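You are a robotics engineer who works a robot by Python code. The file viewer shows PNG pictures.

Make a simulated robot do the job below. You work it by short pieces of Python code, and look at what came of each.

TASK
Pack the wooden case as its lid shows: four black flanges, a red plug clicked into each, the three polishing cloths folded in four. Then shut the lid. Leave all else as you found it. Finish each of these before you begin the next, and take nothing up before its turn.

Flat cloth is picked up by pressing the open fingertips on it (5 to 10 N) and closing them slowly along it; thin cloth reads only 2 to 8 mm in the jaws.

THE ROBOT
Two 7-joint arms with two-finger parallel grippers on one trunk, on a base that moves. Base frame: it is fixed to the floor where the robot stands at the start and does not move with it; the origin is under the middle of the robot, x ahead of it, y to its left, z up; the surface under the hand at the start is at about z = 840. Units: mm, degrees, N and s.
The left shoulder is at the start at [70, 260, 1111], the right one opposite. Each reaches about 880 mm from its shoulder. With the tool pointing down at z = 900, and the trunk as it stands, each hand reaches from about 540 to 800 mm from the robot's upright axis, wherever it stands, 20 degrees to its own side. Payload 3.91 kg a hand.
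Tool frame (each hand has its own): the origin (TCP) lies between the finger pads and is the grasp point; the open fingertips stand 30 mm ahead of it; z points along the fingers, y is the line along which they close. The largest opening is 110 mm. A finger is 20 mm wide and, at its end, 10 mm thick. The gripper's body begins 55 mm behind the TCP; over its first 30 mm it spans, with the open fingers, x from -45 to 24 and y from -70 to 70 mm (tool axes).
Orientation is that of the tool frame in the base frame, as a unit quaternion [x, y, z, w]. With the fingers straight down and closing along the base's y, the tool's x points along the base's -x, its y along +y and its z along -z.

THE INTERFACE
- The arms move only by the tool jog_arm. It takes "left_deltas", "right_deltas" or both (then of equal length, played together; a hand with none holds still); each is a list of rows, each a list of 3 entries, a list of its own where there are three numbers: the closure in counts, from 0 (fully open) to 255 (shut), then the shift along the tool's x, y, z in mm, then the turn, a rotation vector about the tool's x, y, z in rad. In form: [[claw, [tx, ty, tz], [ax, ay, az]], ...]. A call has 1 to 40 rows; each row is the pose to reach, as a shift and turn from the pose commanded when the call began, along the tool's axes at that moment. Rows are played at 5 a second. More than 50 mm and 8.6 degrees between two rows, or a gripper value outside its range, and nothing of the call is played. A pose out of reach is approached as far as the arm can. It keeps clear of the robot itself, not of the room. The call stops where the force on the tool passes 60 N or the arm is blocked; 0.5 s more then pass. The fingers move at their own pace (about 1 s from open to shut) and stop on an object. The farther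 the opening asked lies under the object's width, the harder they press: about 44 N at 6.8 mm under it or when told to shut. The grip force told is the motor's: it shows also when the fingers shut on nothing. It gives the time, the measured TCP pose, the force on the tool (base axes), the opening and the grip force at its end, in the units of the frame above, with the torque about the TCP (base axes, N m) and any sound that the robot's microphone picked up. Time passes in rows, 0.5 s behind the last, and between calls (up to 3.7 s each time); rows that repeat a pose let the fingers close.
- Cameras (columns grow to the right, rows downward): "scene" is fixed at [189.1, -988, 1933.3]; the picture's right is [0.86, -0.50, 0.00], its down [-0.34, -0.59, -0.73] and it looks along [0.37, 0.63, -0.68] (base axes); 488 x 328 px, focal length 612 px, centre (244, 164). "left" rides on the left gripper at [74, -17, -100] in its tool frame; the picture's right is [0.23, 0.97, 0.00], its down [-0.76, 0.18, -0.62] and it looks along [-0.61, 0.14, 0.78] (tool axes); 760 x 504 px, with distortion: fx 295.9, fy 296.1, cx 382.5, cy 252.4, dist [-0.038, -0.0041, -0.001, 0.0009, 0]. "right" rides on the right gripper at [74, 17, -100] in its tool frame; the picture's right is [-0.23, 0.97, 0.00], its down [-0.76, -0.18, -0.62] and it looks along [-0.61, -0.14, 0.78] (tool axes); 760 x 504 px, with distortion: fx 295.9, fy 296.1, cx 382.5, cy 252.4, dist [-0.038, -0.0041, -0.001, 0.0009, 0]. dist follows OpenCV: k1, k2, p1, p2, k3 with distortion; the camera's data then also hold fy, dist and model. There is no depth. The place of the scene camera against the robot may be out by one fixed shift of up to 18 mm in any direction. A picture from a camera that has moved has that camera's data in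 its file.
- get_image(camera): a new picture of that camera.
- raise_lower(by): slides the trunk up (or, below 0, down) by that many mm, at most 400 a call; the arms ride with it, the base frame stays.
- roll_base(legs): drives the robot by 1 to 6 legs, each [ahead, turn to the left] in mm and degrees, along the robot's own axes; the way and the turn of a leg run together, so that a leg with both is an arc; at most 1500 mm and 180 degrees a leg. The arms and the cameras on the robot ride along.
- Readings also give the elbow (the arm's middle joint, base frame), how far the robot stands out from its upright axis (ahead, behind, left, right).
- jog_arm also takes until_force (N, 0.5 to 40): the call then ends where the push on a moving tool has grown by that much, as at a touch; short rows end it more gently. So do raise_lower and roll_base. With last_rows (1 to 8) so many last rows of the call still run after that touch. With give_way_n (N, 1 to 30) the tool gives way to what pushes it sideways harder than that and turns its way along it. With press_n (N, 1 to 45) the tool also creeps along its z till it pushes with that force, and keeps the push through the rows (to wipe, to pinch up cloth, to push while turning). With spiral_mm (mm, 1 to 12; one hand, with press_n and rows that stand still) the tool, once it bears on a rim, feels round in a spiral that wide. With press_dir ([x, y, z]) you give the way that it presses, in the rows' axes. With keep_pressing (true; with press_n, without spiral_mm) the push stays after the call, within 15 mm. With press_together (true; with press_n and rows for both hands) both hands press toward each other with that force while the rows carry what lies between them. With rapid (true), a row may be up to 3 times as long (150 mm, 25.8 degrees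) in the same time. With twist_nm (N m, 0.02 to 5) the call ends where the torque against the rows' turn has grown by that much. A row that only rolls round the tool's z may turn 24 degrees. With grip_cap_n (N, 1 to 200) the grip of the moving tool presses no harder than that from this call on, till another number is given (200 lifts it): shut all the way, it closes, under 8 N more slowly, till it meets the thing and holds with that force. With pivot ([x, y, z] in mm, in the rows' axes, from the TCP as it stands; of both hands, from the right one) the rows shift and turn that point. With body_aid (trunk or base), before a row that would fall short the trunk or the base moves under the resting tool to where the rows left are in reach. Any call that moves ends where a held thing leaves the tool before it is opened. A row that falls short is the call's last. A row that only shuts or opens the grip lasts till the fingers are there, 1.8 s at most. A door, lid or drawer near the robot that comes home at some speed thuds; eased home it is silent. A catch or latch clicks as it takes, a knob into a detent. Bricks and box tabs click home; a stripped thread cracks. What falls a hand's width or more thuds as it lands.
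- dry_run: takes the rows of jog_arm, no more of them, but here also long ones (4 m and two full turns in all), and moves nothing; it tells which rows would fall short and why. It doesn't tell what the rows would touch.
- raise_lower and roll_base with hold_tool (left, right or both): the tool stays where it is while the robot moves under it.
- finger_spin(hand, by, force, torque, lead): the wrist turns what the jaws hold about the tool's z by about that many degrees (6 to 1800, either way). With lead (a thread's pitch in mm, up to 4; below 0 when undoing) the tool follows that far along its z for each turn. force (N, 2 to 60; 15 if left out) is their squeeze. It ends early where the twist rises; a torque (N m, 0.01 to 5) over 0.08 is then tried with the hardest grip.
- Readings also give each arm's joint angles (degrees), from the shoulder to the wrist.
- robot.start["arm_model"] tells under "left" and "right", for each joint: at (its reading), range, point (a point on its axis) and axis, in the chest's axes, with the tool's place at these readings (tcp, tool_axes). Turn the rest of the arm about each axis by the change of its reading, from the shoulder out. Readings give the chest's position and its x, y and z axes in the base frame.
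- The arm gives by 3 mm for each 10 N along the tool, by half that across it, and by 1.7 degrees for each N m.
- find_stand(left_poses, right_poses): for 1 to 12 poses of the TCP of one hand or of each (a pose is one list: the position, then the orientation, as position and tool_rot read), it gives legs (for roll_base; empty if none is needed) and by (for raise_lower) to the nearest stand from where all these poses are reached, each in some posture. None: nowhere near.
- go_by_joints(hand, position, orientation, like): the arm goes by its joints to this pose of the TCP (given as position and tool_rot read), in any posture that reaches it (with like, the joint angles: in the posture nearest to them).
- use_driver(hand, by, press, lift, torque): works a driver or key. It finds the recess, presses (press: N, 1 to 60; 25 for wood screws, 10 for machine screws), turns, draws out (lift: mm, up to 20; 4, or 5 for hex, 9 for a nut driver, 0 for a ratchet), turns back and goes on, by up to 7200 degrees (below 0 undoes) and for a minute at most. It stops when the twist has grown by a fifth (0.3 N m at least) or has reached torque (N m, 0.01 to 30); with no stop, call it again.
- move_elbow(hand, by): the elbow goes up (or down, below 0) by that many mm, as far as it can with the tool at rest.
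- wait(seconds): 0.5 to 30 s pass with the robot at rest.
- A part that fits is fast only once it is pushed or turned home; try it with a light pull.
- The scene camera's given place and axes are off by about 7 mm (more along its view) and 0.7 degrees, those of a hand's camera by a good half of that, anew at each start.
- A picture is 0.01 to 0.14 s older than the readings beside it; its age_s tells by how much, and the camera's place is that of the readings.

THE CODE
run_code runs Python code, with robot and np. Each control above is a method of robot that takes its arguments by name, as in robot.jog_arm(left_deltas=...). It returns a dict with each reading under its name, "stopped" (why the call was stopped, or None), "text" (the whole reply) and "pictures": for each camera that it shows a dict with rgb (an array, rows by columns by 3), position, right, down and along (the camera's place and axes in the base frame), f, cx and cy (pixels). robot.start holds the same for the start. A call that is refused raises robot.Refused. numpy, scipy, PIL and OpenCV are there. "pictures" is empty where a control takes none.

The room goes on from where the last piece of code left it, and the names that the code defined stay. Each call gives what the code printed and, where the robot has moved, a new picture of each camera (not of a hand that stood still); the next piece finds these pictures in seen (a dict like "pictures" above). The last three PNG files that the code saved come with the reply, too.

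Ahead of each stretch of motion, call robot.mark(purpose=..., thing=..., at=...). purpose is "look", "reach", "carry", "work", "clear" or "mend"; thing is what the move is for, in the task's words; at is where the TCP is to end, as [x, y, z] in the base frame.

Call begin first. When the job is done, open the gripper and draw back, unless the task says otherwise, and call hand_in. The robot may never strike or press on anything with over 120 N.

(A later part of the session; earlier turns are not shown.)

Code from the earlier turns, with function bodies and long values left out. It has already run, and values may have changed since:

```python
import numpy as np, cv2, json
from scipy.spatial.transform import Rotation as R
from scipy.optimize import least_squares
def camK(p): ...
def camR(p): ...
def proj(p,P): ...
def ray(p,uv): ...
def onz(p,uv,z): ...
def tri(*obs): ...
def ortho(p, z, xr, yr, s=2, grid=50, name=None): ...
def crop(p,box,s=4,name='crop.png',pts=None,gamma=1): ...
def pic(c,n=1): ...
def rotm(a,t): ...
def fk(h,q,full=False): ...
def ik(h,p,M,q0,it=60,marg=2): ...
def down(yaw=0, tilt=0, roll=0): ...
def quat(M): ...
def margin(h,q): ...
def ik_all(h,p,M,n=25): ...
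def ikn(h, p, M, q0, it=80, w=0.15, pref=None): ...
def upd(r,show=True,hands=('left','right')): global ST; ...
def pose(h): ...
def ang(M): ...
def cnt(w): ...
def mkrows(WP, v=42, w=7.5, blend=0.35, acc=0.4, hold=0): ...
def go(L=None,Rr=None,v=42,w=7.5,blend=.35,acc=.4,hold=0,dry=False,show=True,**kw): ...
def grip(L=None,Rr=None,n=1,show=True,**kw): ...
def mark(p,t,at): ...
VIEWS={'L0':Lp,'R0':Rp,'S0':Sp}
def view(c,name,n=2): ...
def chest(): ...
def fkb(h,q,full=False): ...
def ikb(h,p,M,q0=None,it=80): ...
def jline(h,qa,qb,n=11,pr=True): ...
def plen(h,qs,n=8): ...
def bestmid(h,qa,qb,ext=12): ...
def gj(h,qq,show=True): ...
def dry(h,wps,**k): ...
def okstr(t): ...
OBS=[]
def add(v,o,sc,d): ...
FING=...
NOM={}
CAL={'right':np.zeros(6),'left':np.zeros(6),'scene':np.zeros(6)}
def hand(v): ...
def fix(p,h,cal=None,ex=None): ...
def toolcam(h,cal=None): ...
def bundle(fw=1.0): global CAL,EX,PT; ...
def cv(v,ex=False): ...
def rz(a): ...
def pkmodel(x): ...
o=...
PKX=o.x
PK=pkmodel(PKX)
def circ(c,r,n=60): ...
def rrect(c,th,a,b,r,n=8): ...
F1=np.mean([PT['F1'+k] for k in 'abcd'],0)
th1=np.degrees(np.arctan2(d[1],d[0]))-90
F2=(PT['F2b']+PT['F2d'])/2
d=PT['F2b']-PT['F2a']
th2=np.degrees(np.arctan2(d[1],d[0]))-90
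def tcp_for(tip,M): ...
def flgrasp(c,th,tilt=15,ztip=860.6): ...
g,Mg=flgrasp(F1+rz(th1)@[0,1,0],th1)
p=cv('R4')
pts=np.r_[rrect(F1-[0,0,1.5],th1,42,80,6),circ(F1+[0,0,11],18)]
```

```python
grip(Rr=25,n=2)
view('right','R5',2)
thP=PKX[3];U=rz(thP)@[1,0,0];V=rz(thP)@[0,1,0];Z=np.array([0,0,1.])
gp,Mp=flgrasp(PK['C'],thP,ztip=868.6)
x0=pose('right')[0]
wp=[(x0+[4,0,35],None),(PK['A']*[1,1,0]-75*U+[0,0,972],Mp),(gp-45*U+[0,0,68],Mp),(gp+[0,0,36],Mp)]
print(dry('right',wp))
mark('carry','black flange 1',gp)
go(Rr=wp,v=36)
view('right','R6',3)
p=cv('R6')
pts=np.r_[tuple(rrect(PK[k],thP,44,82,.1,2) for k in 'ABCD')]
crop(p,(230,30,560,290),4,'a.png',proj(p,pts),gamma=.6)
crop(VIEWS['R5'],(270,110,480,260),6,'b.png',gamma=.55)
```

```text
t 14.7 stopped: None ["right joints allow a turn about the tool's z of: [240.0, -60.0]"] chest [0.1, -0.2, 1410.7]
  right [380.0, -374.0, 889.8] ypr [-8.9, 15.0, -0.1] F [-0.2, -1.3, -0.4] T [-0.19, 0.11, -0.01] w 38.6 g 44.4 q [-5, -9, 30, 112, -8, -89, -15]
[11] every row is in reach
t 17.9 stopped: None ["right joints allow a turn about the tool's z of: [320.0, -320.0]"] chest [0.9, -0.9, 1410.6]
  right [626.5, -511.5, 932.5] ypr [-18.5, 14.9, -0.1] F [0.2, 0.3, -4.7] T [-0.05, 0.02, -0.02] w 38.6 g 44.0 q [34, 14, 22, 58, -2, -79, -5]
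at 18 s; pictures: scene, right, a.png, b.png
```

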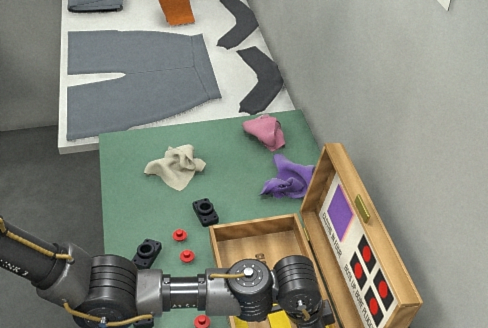

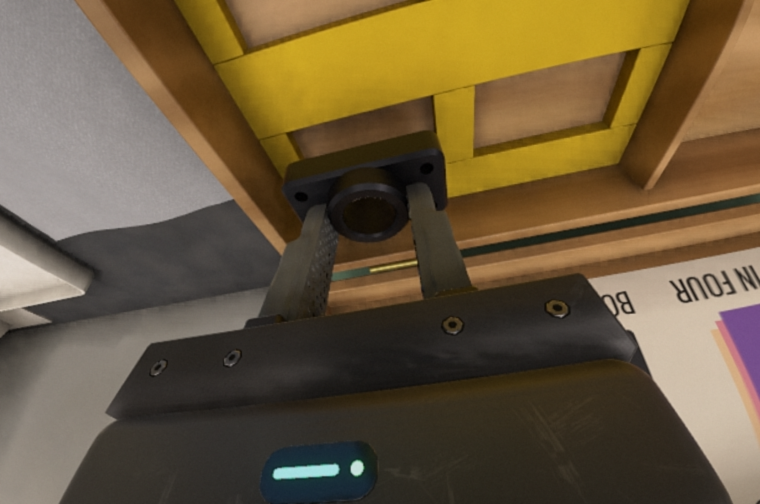

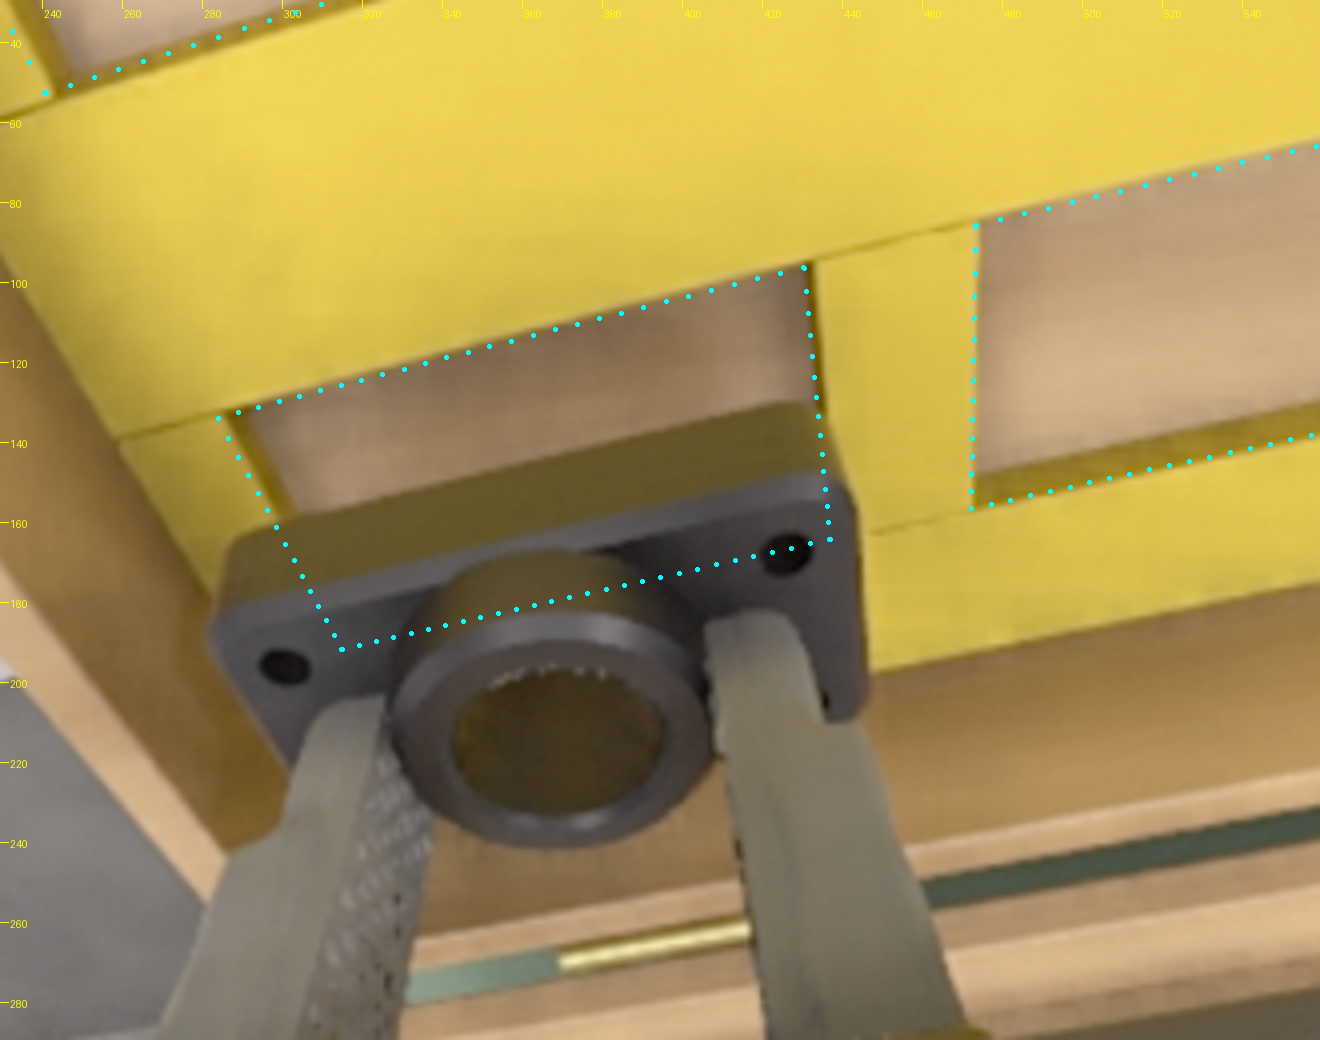

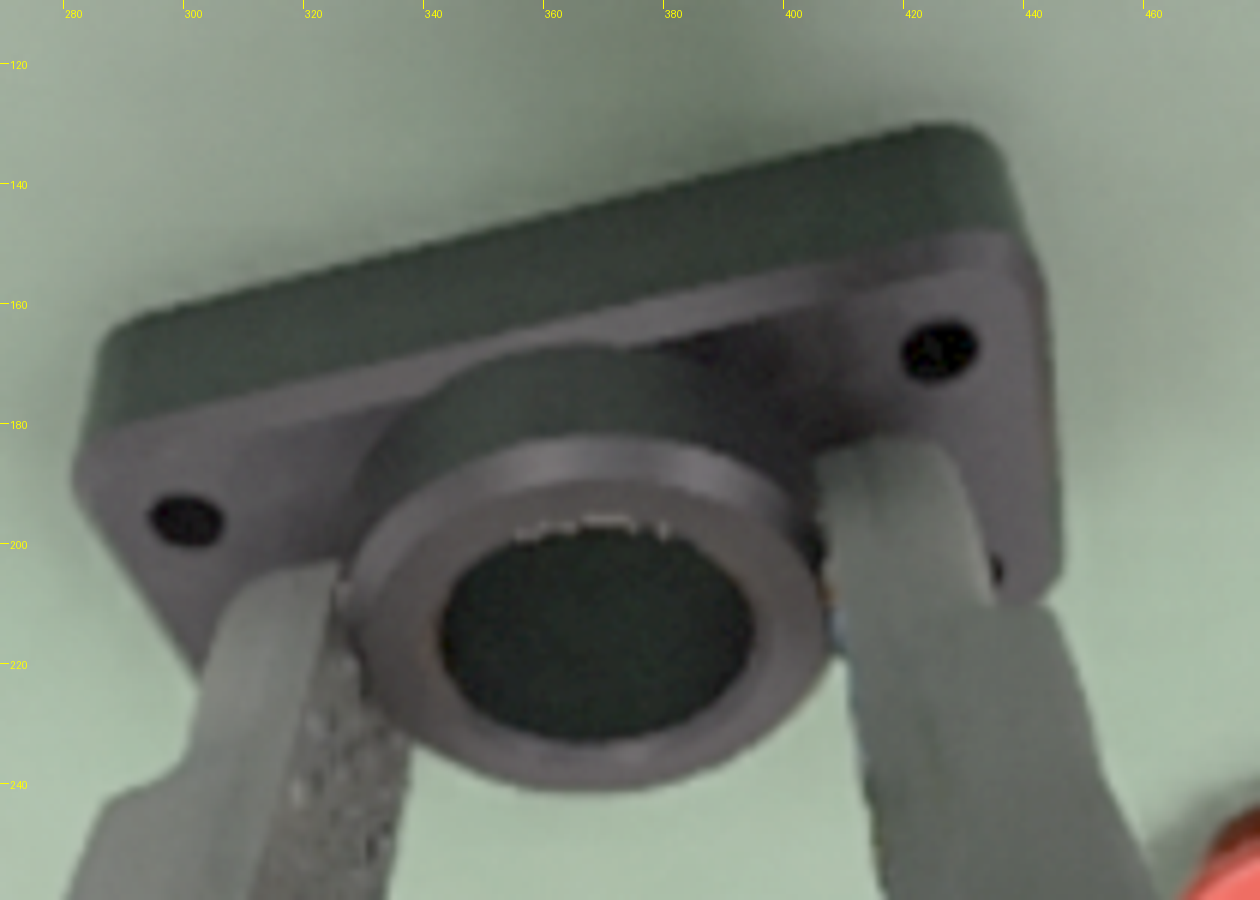

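```python
def px(o,sc,X,Y): return np.array([o[0]+X/sc-.5,o[1]+Y/sc-.5])
def hole(p,uv,r=9):
    g=p['rgb'].astype(float).mean(2);u,v=uv
    for _ in range(3):
        iu,iv=int(round(u)),int(round(v));W=g[iv-r:iv+r+1,iu-r:iu+r+1];lo=np.percentile(W,8);hi=np.percentile(W,65)
        w=np.clip(((lo+hi)/2-W)/(hi-lo)*2+.5,0,1)
        n,lab=cv2.connectedComponents((w>.3).astype(np.uint8));k=lab[r,r]
        if k: w=w*cv2.dilate((lab==k).astype(np.uint8),np.ones((3,3),np.uint8))
        yy,xx=np.mgrid[-r:r+1,-r:r+1];u=iu+(w*xx).sum()/w.sum();v=iv+(w*yy).sum()/w.sum()
    return np.array([u,v])
def inhand(v,z=857.1,guess=((300.7,196.3),(426,168))):
    p=cv(v);uv=[hole(p,g) for g in guess];a,b=onz(p,np.array(uv),z);d=b-a;th=np.degrees(np.arctan2(d[1],d[0]))-90
    c=(a+b)/2+rz(th)@[12.4,0,0];x,T=VIEWS[v]['tool'];print('holes',np.round(uv,1).tolist(),'len',np.linalg.norm(d).round(2),'c',c,'th',round(th,2));return T.T@(c-x),T.T@rz(th)
cT,MT=inhand('R5');print(cT)
print([hole(cv('R6'),g) for g in ((300.7,196.3),(426,168))])
p=cv('R6');E=[]
for k,X in dict(Cnr=(224,412),Cnl=(814,260),Dnr=(978,219),Dfr=(974,509),Afr=(55,98)).items():
    e=onz(p,px((230,30),4,*X),856.8)-PK[k];E.append(e);print(k,e@U,e@V)
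dP=np.mean(E[:2],0)
def place(k,cT,MT,dP,zt=865.1):
    M=rz(thP)@MT.T;c=PK[k]+dP;c=np.array([c[0],c[1],zt]);return c-M@cT,M
gp,Mp=place('C',cT,MT,dP);print(gp,ang(Mp),pose('right')[0])
```

```text
holes [[300.8, 196.5], [425.2, 168.8]] len 61.29 c [ 384.97 -375.54  857.1 ] th -9.02
[ 3.49 -0.7  32.92]
[array([300.85, 196.44]), array([426.05, 168.26])]
Cnr -0.716147892496121 1.1791182507816846
Cnl -0.7130375255461218 1.388659502327318
Dnr -0.8404561979086436 0.19486144046616816
Dfr 0.2280139987415633 0.39489342460534965
Afr 0.7849799236810796 0.7319584687163464
[ 625.26 -509.45  897.8 ] [-18.3, 15.0, -0.1] [ 626.5 -511.5  932.5]
at 18 s; pictures: none, as the robot has not moved
```

```python
mark('carry','black flange 1',gp)
r=go(Rr=[(gp+[0,0,18],Mp),(gp-[0,0,2.5],Mp)],v=6,until_force=5)
view('right','R7',2)
crop(cv('R7'),(230,70,560,290),4,'a.png',gamma=.6)
```

```text
t 20.1 stopped: stopped in row 8 (right hand): the force on the tool changed by as much as was asked; the commanded pose now lies on the row's line, as far along as the tool got ["right joints allow a turn about the tool's z of: [320.0, -320.0]", "stopped in row 8 (right hand): the force on the tool changed by as much as was asked; the commanded pose now lies on the row's line, as far along as the tool got"] chest [1.3, -1.3, 1410.6]
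  right [624.9, -509.1, 907.6] ypr [-17.9, 14.7, -0.2] F [0.7, 0.6, -4.6] T [-0.09, 0.05, -0.03] w 38.6 g 43.3 q [34, 14, 22, 54, -2, -75, -5]
at 20 s; pictures: scene, right, a.png
```

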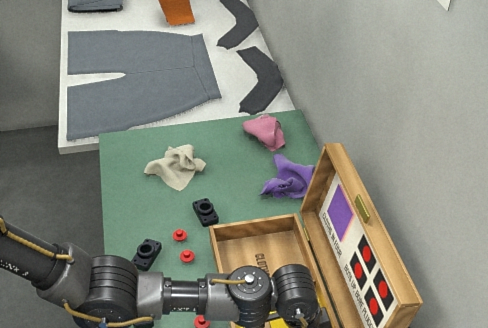

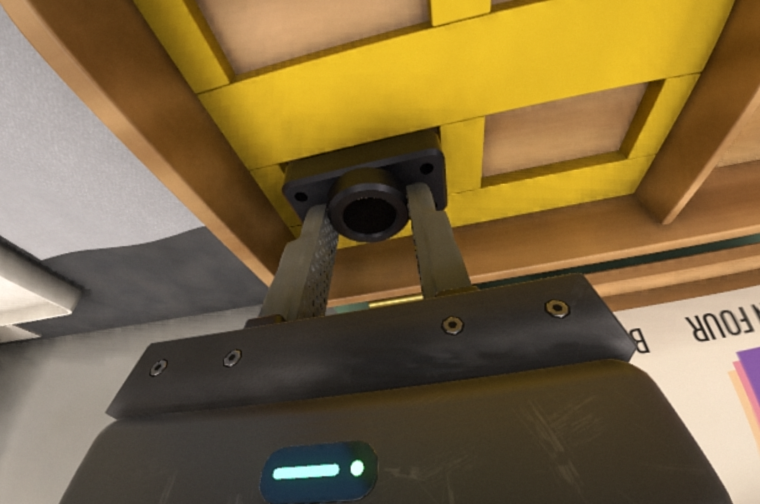

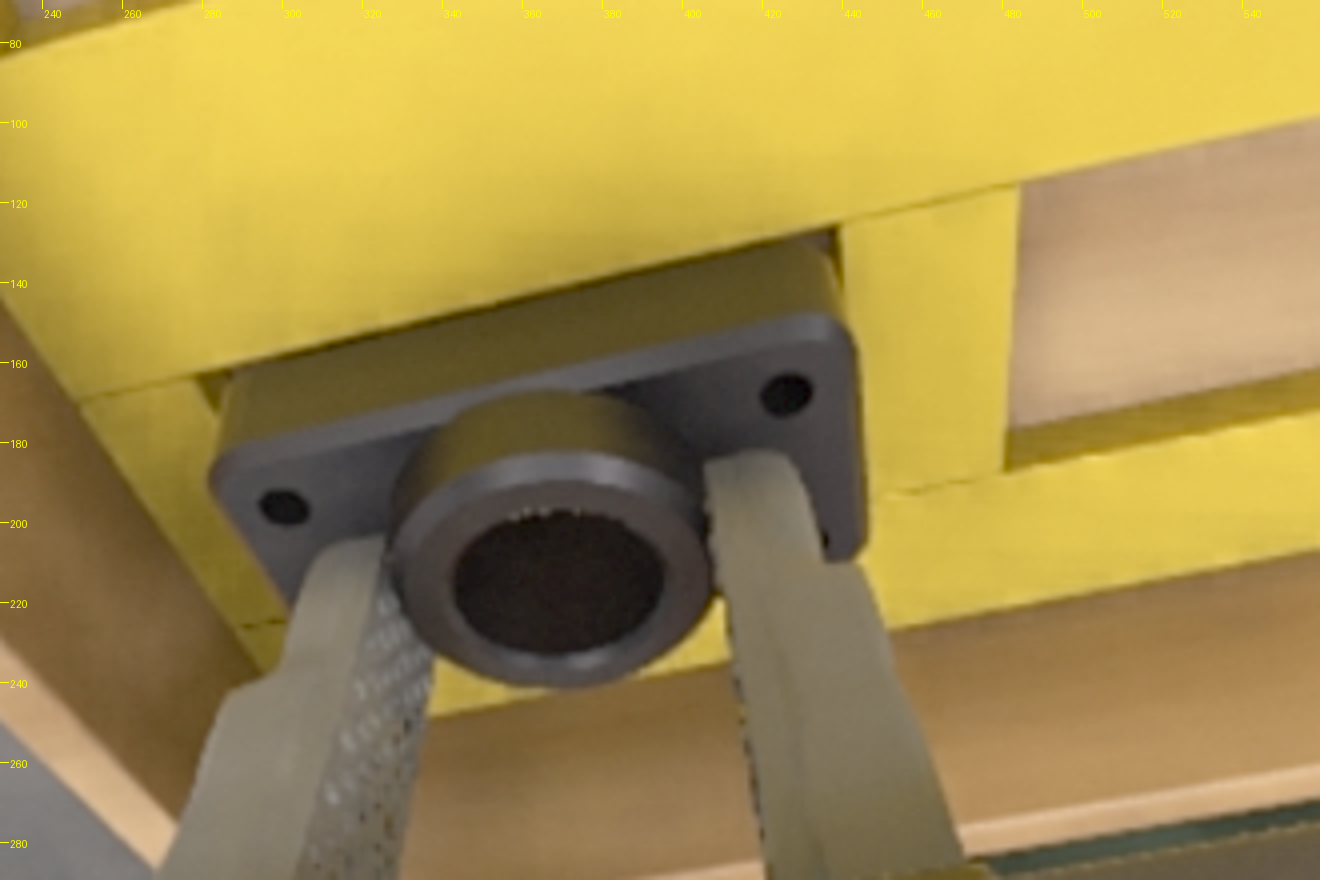

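```python
p=cv('R7');x,T=pose('right');c=x+T@cT;print('flange c',c,'yaw',np.degrees(np.arctan2((T@MT)[1,0],(T@MT)[0,0])))
for k,X in dict(Cnr=(193,378),Cnl=(841,224),Dnr=(1020,185),Dfr=(1006,472)).items():
    q_=onz(p,px((230,70),4,*X),856.8);print(k,'rel flange',((q_-c)@U).round(2),((q_-c)@V).round(2),' rel model',((q_-PK[k])@U).round(2),((q_-PK[k])@V).round(2))
# flange outline as measured while it lay on the table (R5)
p5=cv('R5');x5,T5=VIEWS['R5']['tool'];c5=x5+T5@cT;M5=T5@MT
for X in [(135,318),(500,226),(920,123)]: print('near bottom edge',M5.T@(onz(p5,px((270,110),6,*X),841)-c5))
for X in [(97,345),(1003,150)]: print('bottom side',M5.T@(onz(p5,px((270,110),6,*X),841)-c5))
for X in [(75,490),(190,675),(1048,300),(1063,560)]: print('top side',M5.T@(onz(p5,px((270,110),6,*X),855.8)-c5))
crop(p,(265,110,460,200),7,'a.png',gamma=.6)
```

```text
flange c [ 629.37 -511.43  874.87] yaw -18.097749433082942
Cnr rel flange -20.88 -41.54  rel model -0.28 0.85
Cnl rel flange -21.07 41.03  rel model -0.47 1.54
Dnr rel flange -20.92 61.96  rel model -0.32 0.24
Dfr rel flange 23.92 62.43  rel model 0.65 0.7
near bottom edge [-21.38 -32.97 -16.1 ]
near bottom edge [-21.65  -1.14 -16.1 ]
near bottom edge [-21.94  33.08 -16.1 ]
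bottom side [-19.76 -37.22 -16.1 ]
bottom side [-17.92  39.3  -16.1 ]
top side [-17.01 -38.43  -1.3 ]
top side [  5.72 -38.91  -1.3 ]
top side [-14.21  39.78  -1.3 ]
top side [13.8  39.64 -1.3 ]
at 20 s; pictures: a.png
```

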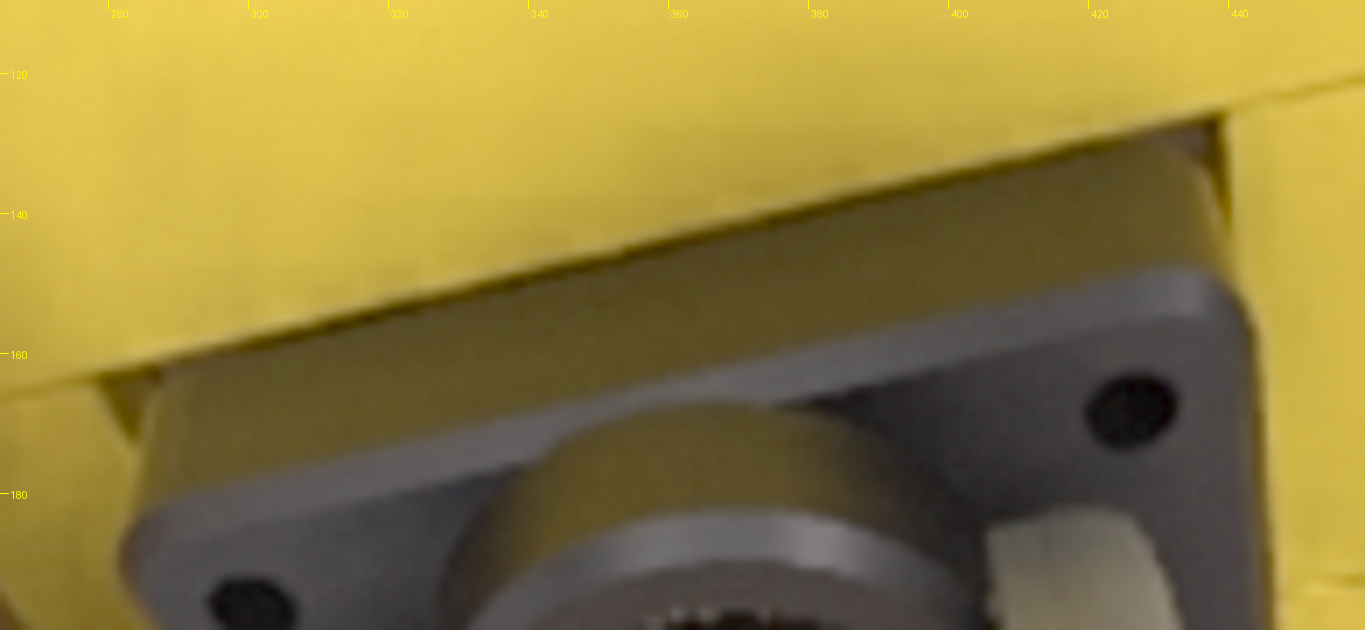

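```python
x,T=pose('right');g2=x+1.8*U-0.5*V;M2=down(-18.4,15)
r=go(Rr=[(g2,M2),(np.r_[g2[:2],896],M2)],v=3.5,until_force=6,blend=.2)
view('right','R8',2)
crop(cv('R8'),(230,70,560,290),4,'a.png',gamma=.6)
```

```text
t 22.1 stopped: None ["right joints allow a turn about the tool's z of: [320.0, -320.0]"] chest [-0.0, 0.1, 1410.7]
  right [626.4, -509.5, 897.9] ypr [-18.6, 15.4, 0.1] F [0.5, 1.2, -0.9] T [-0.06, 0.15, -0.04] w 38.6 g 43.9 q [34, 14, 22, 50, -2, -72, -5]
at 22 s; pictures: scene, right, a.png
```

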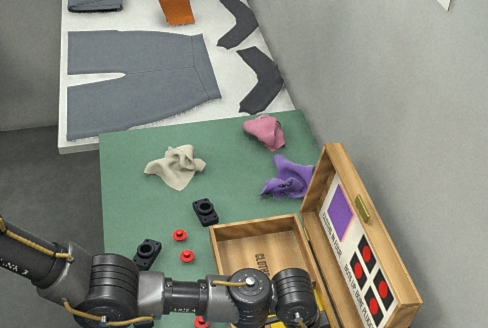

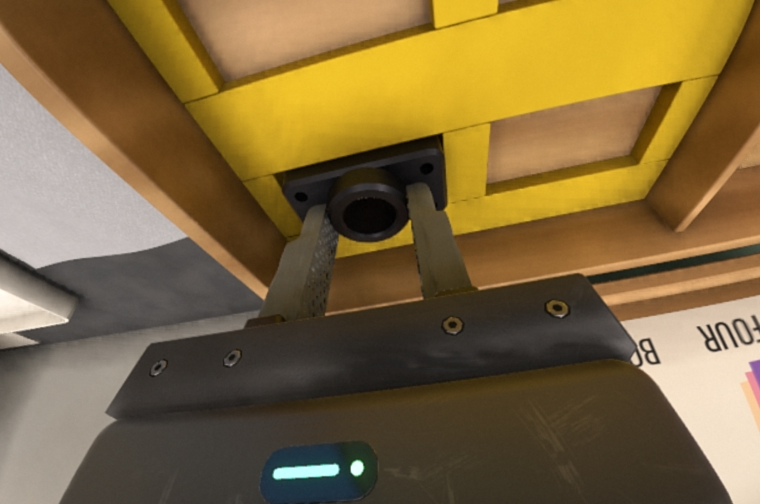

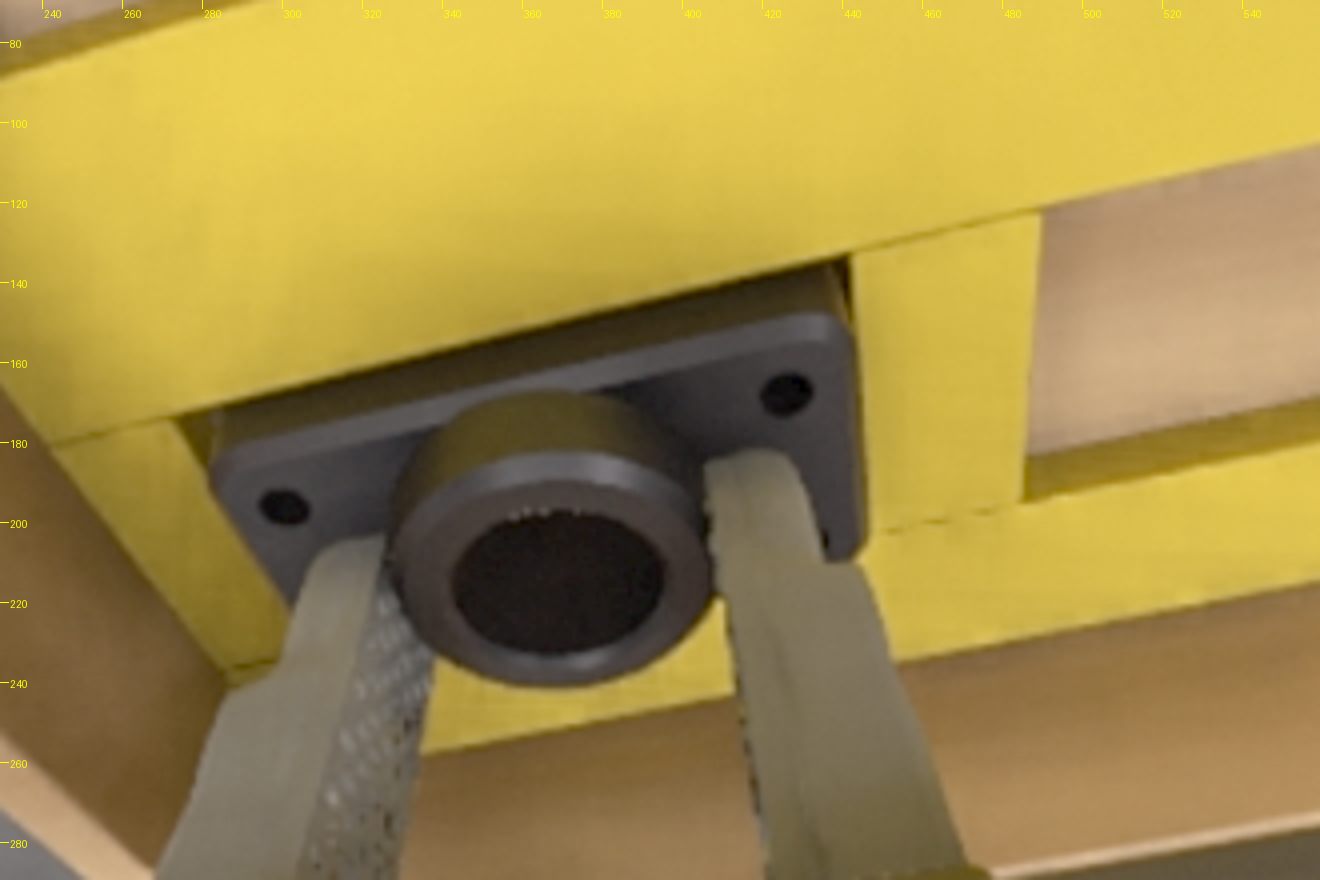

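```python
def flpose(p,d,z=857.1,r=7):
    loc=dict(a=(-12.4,-31),b=(-12.4,31),c=(12.4,31),d=(12.4,-31));K=list(d)
    X=onz(p,np.array([hole(p,d[k],r) for k in K]),z)[:,:2];L=np.array([loc[k] for k in K])
    Xc,Lc=X-X.mean(0),L-L.mean(0);th=np.degrees(np.arctan2((Lc[:,0]*Xc[:,1]-Lc[:,1]*Xc[:,0]).sum(),(Lc*Xc).sum()))
    c=X.mean(0)-rz(th)[:2,:2]@L.mean(0);print('c',c,'th',round(th,2),'res',np.abs(X-c-L@rz(th)[:2,:2].T).max().round(2));return np.r_[c,z],th
def flguess(p,c,th,keys,z=857.1):
    loc=dict(a=(-12.4,-31),b=(-12.4,31),c=(12.4,31),d=(12.4,-31));return {k:proj(p,np.r_[c[:2],z]+rz(th)@np.r_[loc[k],0]) for k in keys}
p=cv('R3');F2,th2=flpose(p,flguess(p,F2,th2,'abd'))
SEAT={'C':pose('right')[0]+pose('right')[1]@cT}
g,Mg=flgrasp(F2+rz(th2)@[0,.3,0],th2)
x0=pose('right')[0]
mark('clear','black flange 1',x0+[0,0,50])
grip(Rr=54)
wp=[(x0+[0,0,50],None),(np.r_[(g+95*U)[:2],950],Mg),(g+[0,0,32],Mg),(g,Mg)]
print(dry('right',wp))
mark('reach','black flange 2',g)
go(Rr=wp,v=[36,42,42,15])
view('right','R9',2)
p=cv('R9');F2,th2=flpose(p,flguess(p,F2,th2,'ab'),r=9);x,T=pose('right');print(T.T@(F2-x))
```

```text
c [ 387.55 -233.35] th -19.43 res 0.19
t 22.7 stopped: None ["right joints allow a turn about the tool's z of: [320.0, -320.0]"] chest [-0.2, -0.3, 1410.7]
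  right [626.2, -510.2, 897.6] ypr [-18.6, 15.3, -0.1] F [-0.5, 0.4, 1.7] T [-0.11, 0.05, -0.04] w 53.7 g 0.1 q [34, 14, 22, 50, -2, -72, -5]
[14] every row is in reach
t 26.1 stopped: None ["right joints allow a turn about the tool's z of: [170.0, -260.0]"] chest [-0.4, -0.1, 1410.8]
  right [382.5, -231.4, 889.7] ypr [-19.1, 15.1, 0.1] F [0.6, -0.5, 2.7] T [-0.08, 0.03, 0.0] w 53.7 g 0.1 q [-7, 15, -23, 114, 6, -91, 39]
c [ 388.43 -233.41] th -19.03 res 0.21
[ 2.46 -0.02 33.1 ]
at 26 s; pictures: scene, right
```

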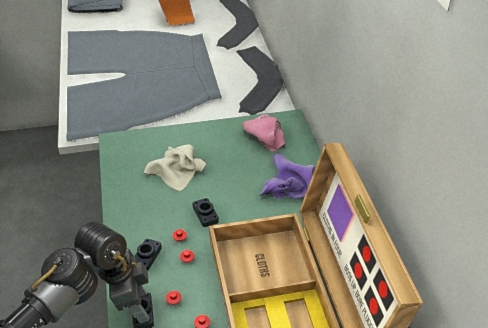

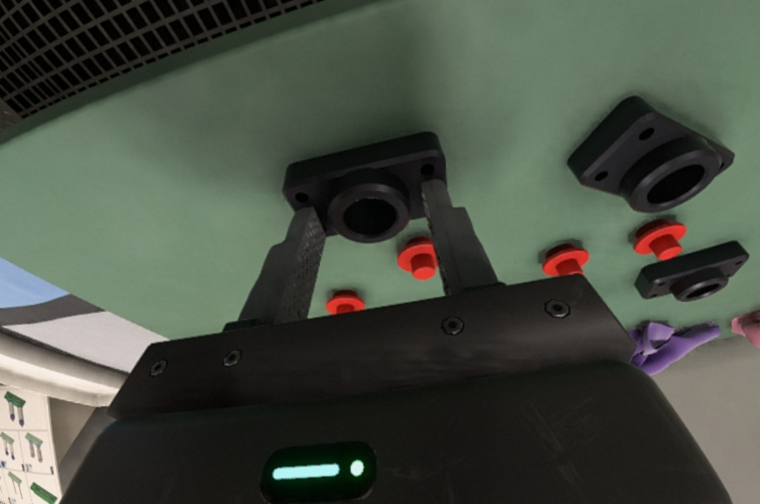

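```python
grip(Rr=25,n=1)
view('right','R10',2)
cT,MT=inhand('R10');print(cT)
dP=SEAT['C']-PK['C'];dP[2]=0;print(dP@U,dP@V)
gp,Mp=place('D',cT,MT,dP)
x0=pose('right')[0]
wp=[(x0+[4,0,38],None),(np.r_[(gp-175*U)[:2],968],Mp),(gp-60*U+[0,0,66],Mp),(gp+[0,0,24],Mp)]
print(dry('right',wp))
mark('carry','black flange 2',gp)
go(Rr=wp,v=[30,40,40,26])
view('right','R11',3)
p=cv('R11')
pts=np.r_[tuple(rrect(PK[k]+dP,thP,44,82,.1,2) for k in 'ABCD')]
crop(p,(230,30,560,290),4,'a.png',proj(p,pts),gamma=.6)
crop(VIEWS['R9'],(0,0,380,200),4,'b.png',gamma=.5)
```

```text
t 26.9 stopped: None ["right joints allow a turn about the tool's z of: [170.0, -260.0]"] chest [-0.0, 0.1, 1410.7]
  right [382.5, -231.3, 889.9] ypr [-19.2, 15.3, 0.5] F [-0.1, 1.1, 2.8] T [0.22, 0.0, -0.06] w 38.9 g 43.8 q [-7, 14, -22, 114, 6, -90, 39]
holes [[301.1, 197.5], [425.7, 169.0]] len 61.55 c [ 387.9  -233.55  857.1 ] th -19.26
[ 3.03 -0.64 33.17]
0.591032819594385 1.6667345625234526
[12] every row is in reach
t 30.2 stopped: None ["right joints allow a turn about the tool's z of: [310.0, -330.0]"] chest [0.9, -0.7, 1410.7]
  right [658.5, -411.8, 919.2] ypr [-18.6, 15.0, 0.4] F [0.1, 0.4, -4.8] T [-0.05, 0.02, -0.02] w 38.6 g 44.0 q [35, 8, 11, 56, 5, -77, 0]
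at 30 s; pictures: scene, right, a.png, b.png
```

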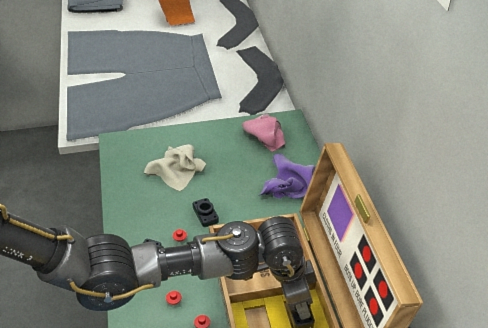

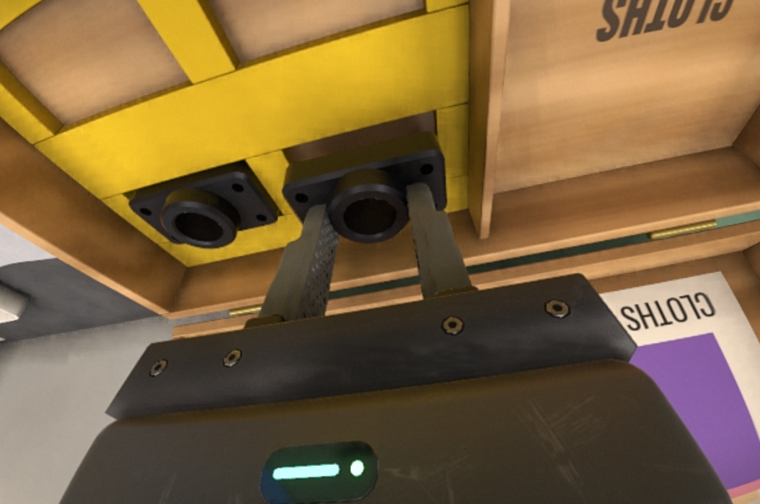

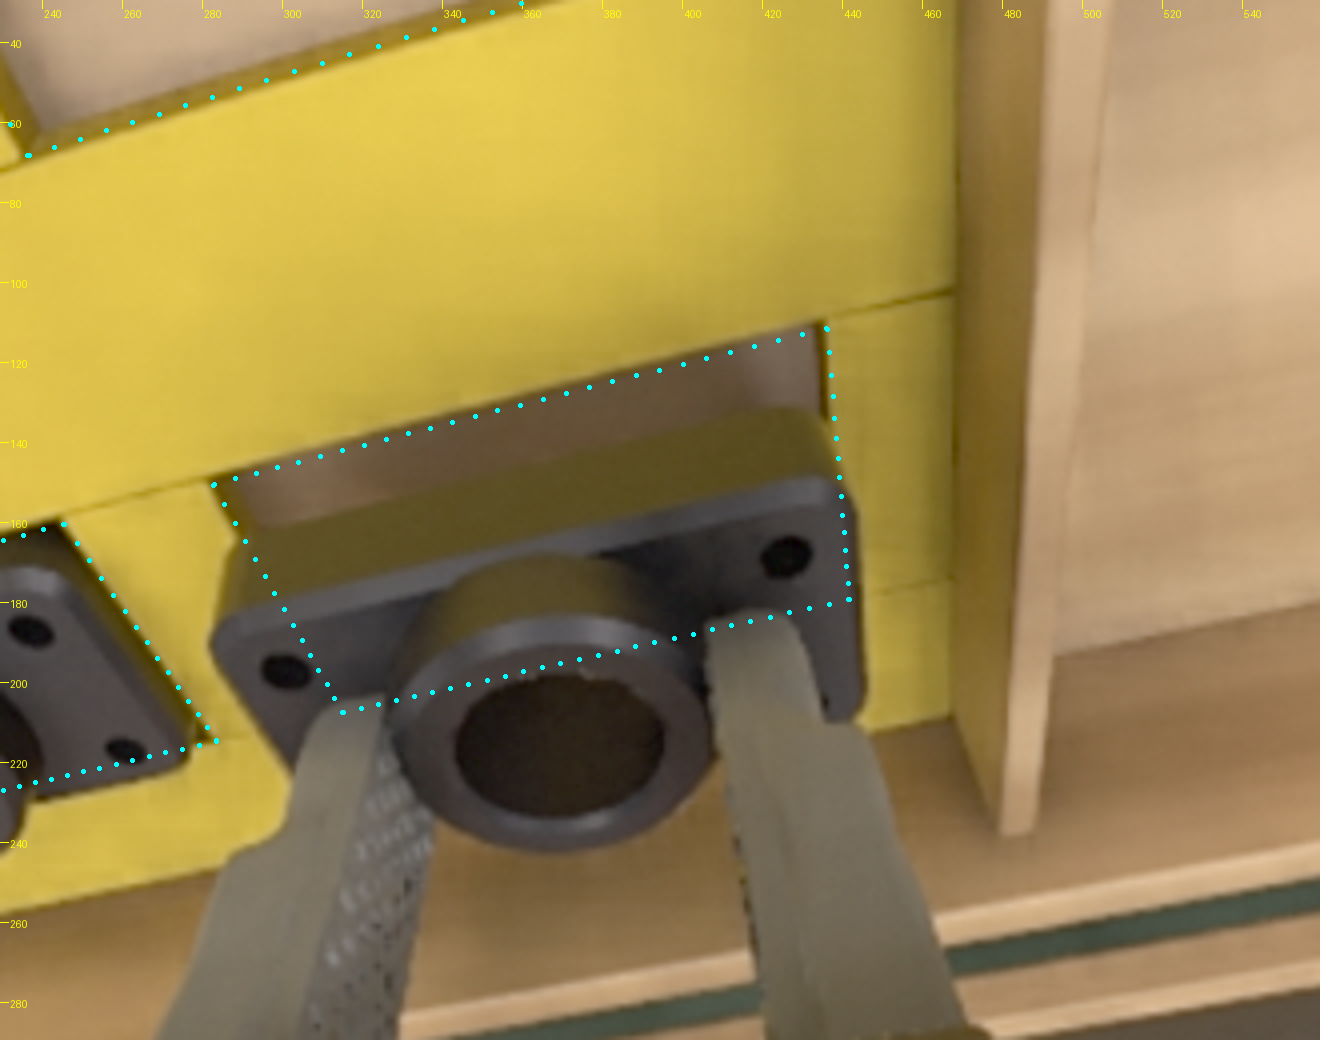

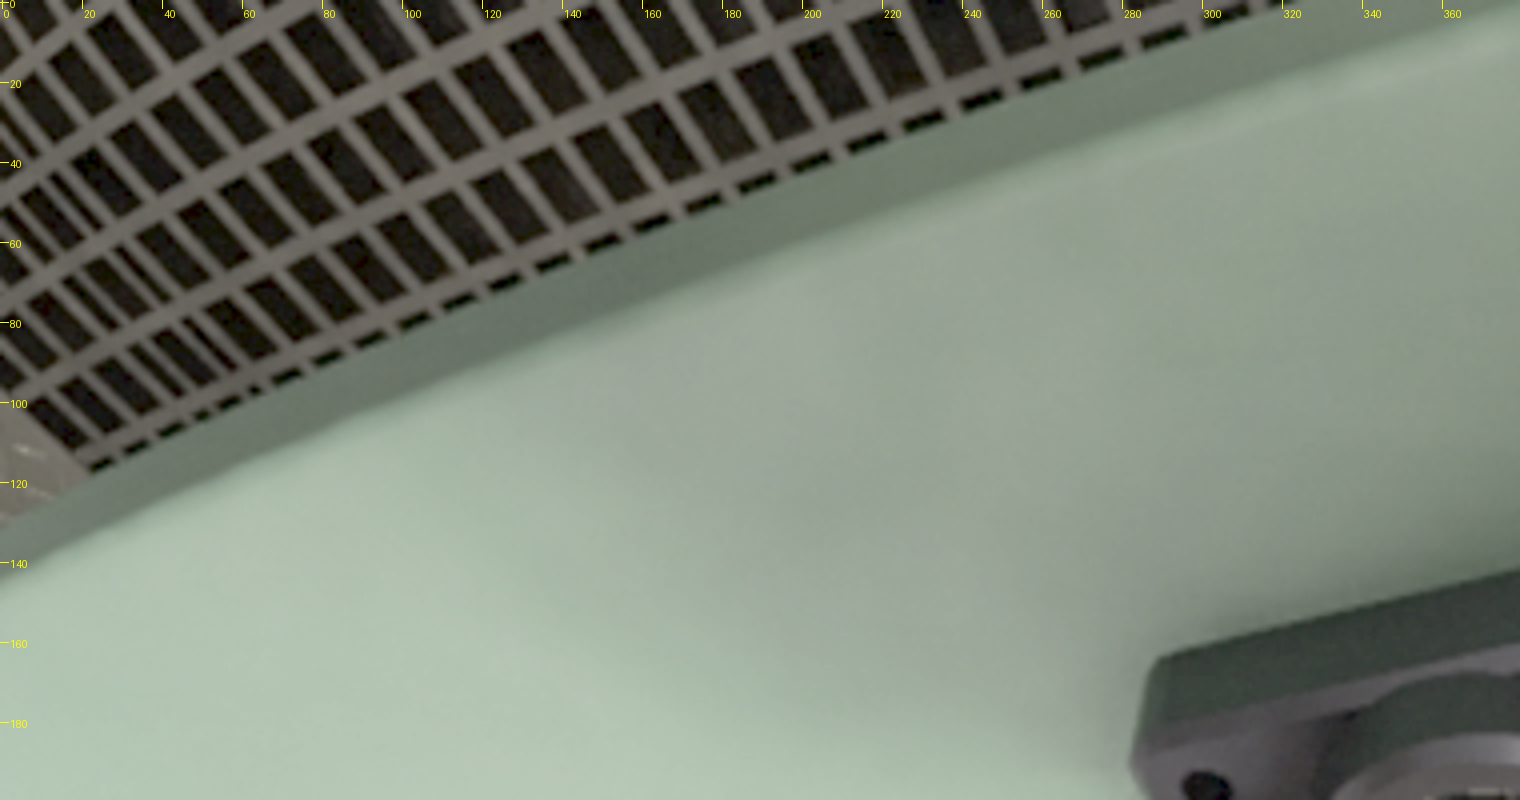

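```python
def lineup(v,nr,nl,o=(230,30),sc=4):
    p=cv(v);a=onz(p,px(o,sc,*nr),856.8);b=onz(p,px(o,sc,*nl),856.8);d=b-a
    th=np.degrees(np.arctan2(d[1],d[0]))-90;c=(a+b)/2+22.7*U-0.25*V;print('len',np.linalg.norm(d).round(1),'th',round(th,2),'c',c)
    return c,th
def lower_in(c,th,name):
    M=rz((th+thP)/2-.15)@MT.T;gp=np.r_[c[:2],865.1]-M@cT;print('shift',gp-pose('right')[0])
    mark('carry',name,gp)
    return go(Rr=[(gp+[0,0,15],M),(gp-[0,0,1.6],M)],v=4.5,until_force=6,blend=.25)
c,th=lineup('R11',(206,481),(827,319))
print([hole(cv('R11'),g) for g in ((300.7,196.3),(426,168))])
lower_in(c,th,'black flange 2')
view('right','R12',2)
crop(cv('R12'),(230,70,560,290),4,'a.png',gamma=.6)
```

```text
len 82.7 th -18.09 c [ 663.72 -413.5   856.8 ]
[array([301.17, 197.65]), array([425.74, 169.11])]
shift [ -0.21   0.48 -21.3 ]
t 32.1 stopped: None ["right joints allow a turn about the tool's z of: [310.0, -320.0]"] chest [0.5, -0.5, 1410.7]
  right [658.4, -411.2, 898.1] ypr [-18.1, 15.5, 0.3] F [0.7, -0.2, -2.6] T [0.05, 0.05, -0.04] w 38.6 g 43.6 q [35, 8, 12, 52, 4, -72, 0]
at 32 s; pictures: scene, right, a.png
```

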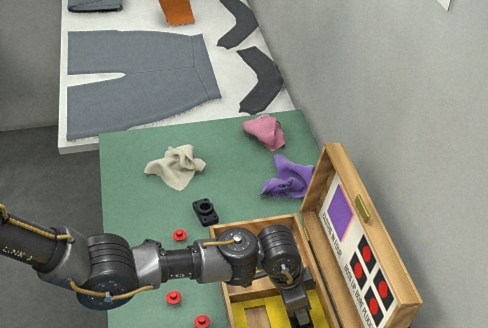

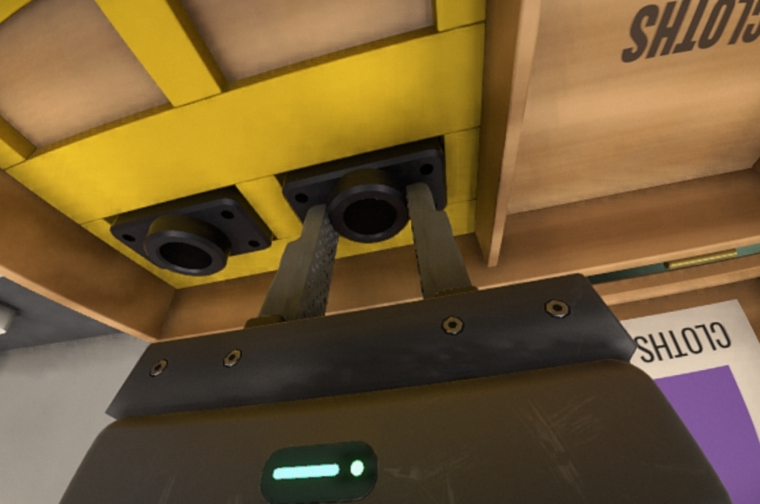

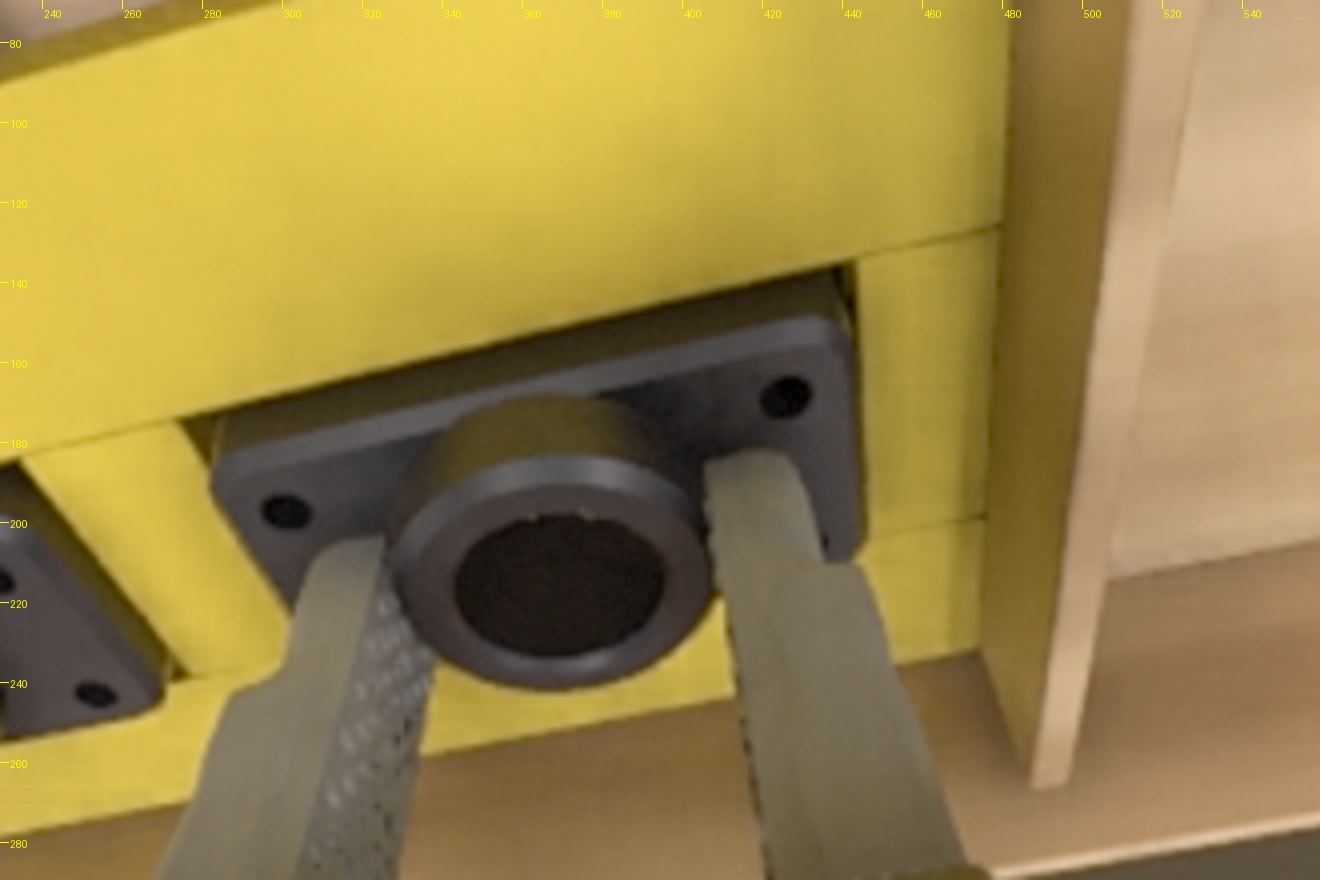

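```python
SEAT['D']=pose('right')[0]+pose('right')[1]@cT
F3=np.mean([PT['F3'+k] for k in 'abcd'],0);p=cv('L0');F3,th3=flpose(p,flguess(p,F3,-50.4,'abcd'),r=3)
p=cv('R9');F3b,th3b=flpose(p,flguess(p,F3,-50.4,'ad'),r=7)
p=cv('L0');F4,th4=flpose(p,flguess(p,(PT['F4b']+PT['F4d'])/2,-6.5,'abcd'),r=3)
g,Mg=flgrasp(F3+[.6,.5,0],th3);x0=pose('right')[0]
wp=[(x0+[0,0,50],None),(g+[45,-70,62],down(-40,15)),(g+[0,0,32],Mg),(g,Mg)]
print(g,dry('right',wp))
g4,Mg4=flgrasp(F4,th4);print(dry('right',[(x0+[0,0,50],None),(g4+[0,0,60],Mg4),(g4,Mg4)]))
```

```text
c [456.18 -98.06] th -50.34 res 0.21
c [456.3  -97.85] th -50.34 res 0.04
c [634.38 -47.01] th -5.74 res 0.22
[453.74 -93.9  889.58] [14] every row is in reach
[14] every row is in reach
at 32 s; pictures: scene
```

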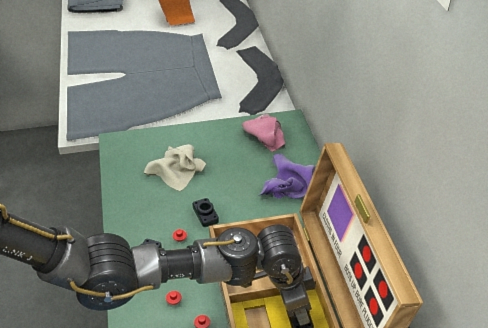

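```python
g,Mg=flgrasp(F3+[.2,.3,0],th3)
mark('clear','black flange 2',x0+[0,0,50])
grip(Rr=54,show=False)
mark('reach','black flange 3',g)
go(Rr=[(x0+[0,0,50],None),(g+[45,-70,62],down(-42,15)),(g+[0,0,32],Mg),(g,Mg)],v=[36,42,42,15])
view('right','R13',2)
p=cv('R13');F3,th3=flpose(p,flguess(p,F3,th3,'ab'),r=9);x,T=pose('right');print(T.T@(F3-x))
```

```text
t 36.1 stopped: None ["right joints allow a turn about the tool's z of: [130.0, -320.0]"] chest [-0.0, 0.2, 1410.7]
  right [454.4, -93.3, 889.8] ypr [-50.7, 14.8, 0.1] F [0.9, 0.2, 1.6] T [-0.07, 0.1, -0.01] w 53.7 g 0.1 q [20, 6, -57, 89, 32, -101, 72]
c [457.75 -98.24] th -48.65 res 0.57
[ 2.61 -0.62 33.13]
at 36 s; pictures: scene, right
```

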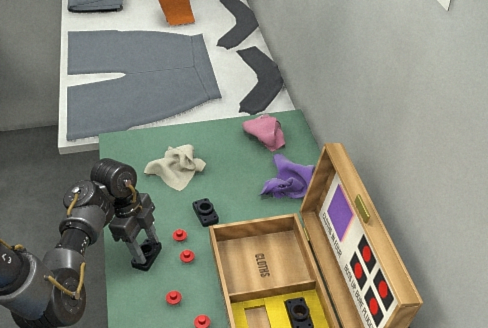

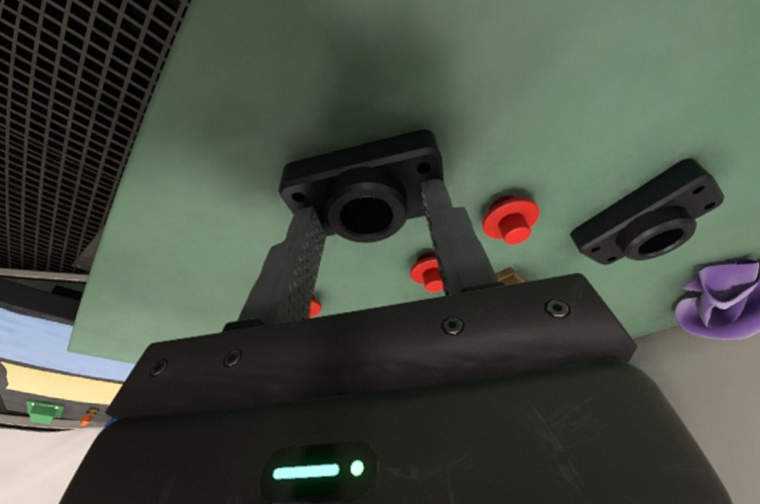

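```python
grip(Rr=25,n=1)
view('right','R14',3)
cT,MT=inhand('R14',guess=((300,197),(425,168)));print(cT,np.degrees(R.from_matrix(MT@(pose('right')[1].T@rz(ang(pose('right')[1])[0])).T).magnitude()))
crop(cv('R14'),(270,110,480,260),6,'a.png',[hole(cv('R14'),g) for g in ((300,197),(425,168))],gamma=.55)
crop(cv('R13'),(0,0,220,440),3,'b.png',gamma=.6)
```

```text
t 37.1 stopped: None ["right joints allow a turn about the tool's z of: [130.0, -320.0]"] chest [0.1, -0.1, 1410.7]
  right [454.3, -93.3, 889.9] ypr [-50.6, 14.6, -0.1] F [-0.3, -0.4, 1.2] T [-0.19, 0.05, -0.02] w 38.6 g 44.0 q [20, 6, -57, 89, 32, -101, 72]
holes [[300.4, 195.8], [425.8, 167.4]] len 61.75 c [456.94 -97.71 857.1 ] th -50.51
[ 3.37 -0.72 33.02] 0.08600543507054677
at 37 s; pictures: scene, right, a.png, b.png
```

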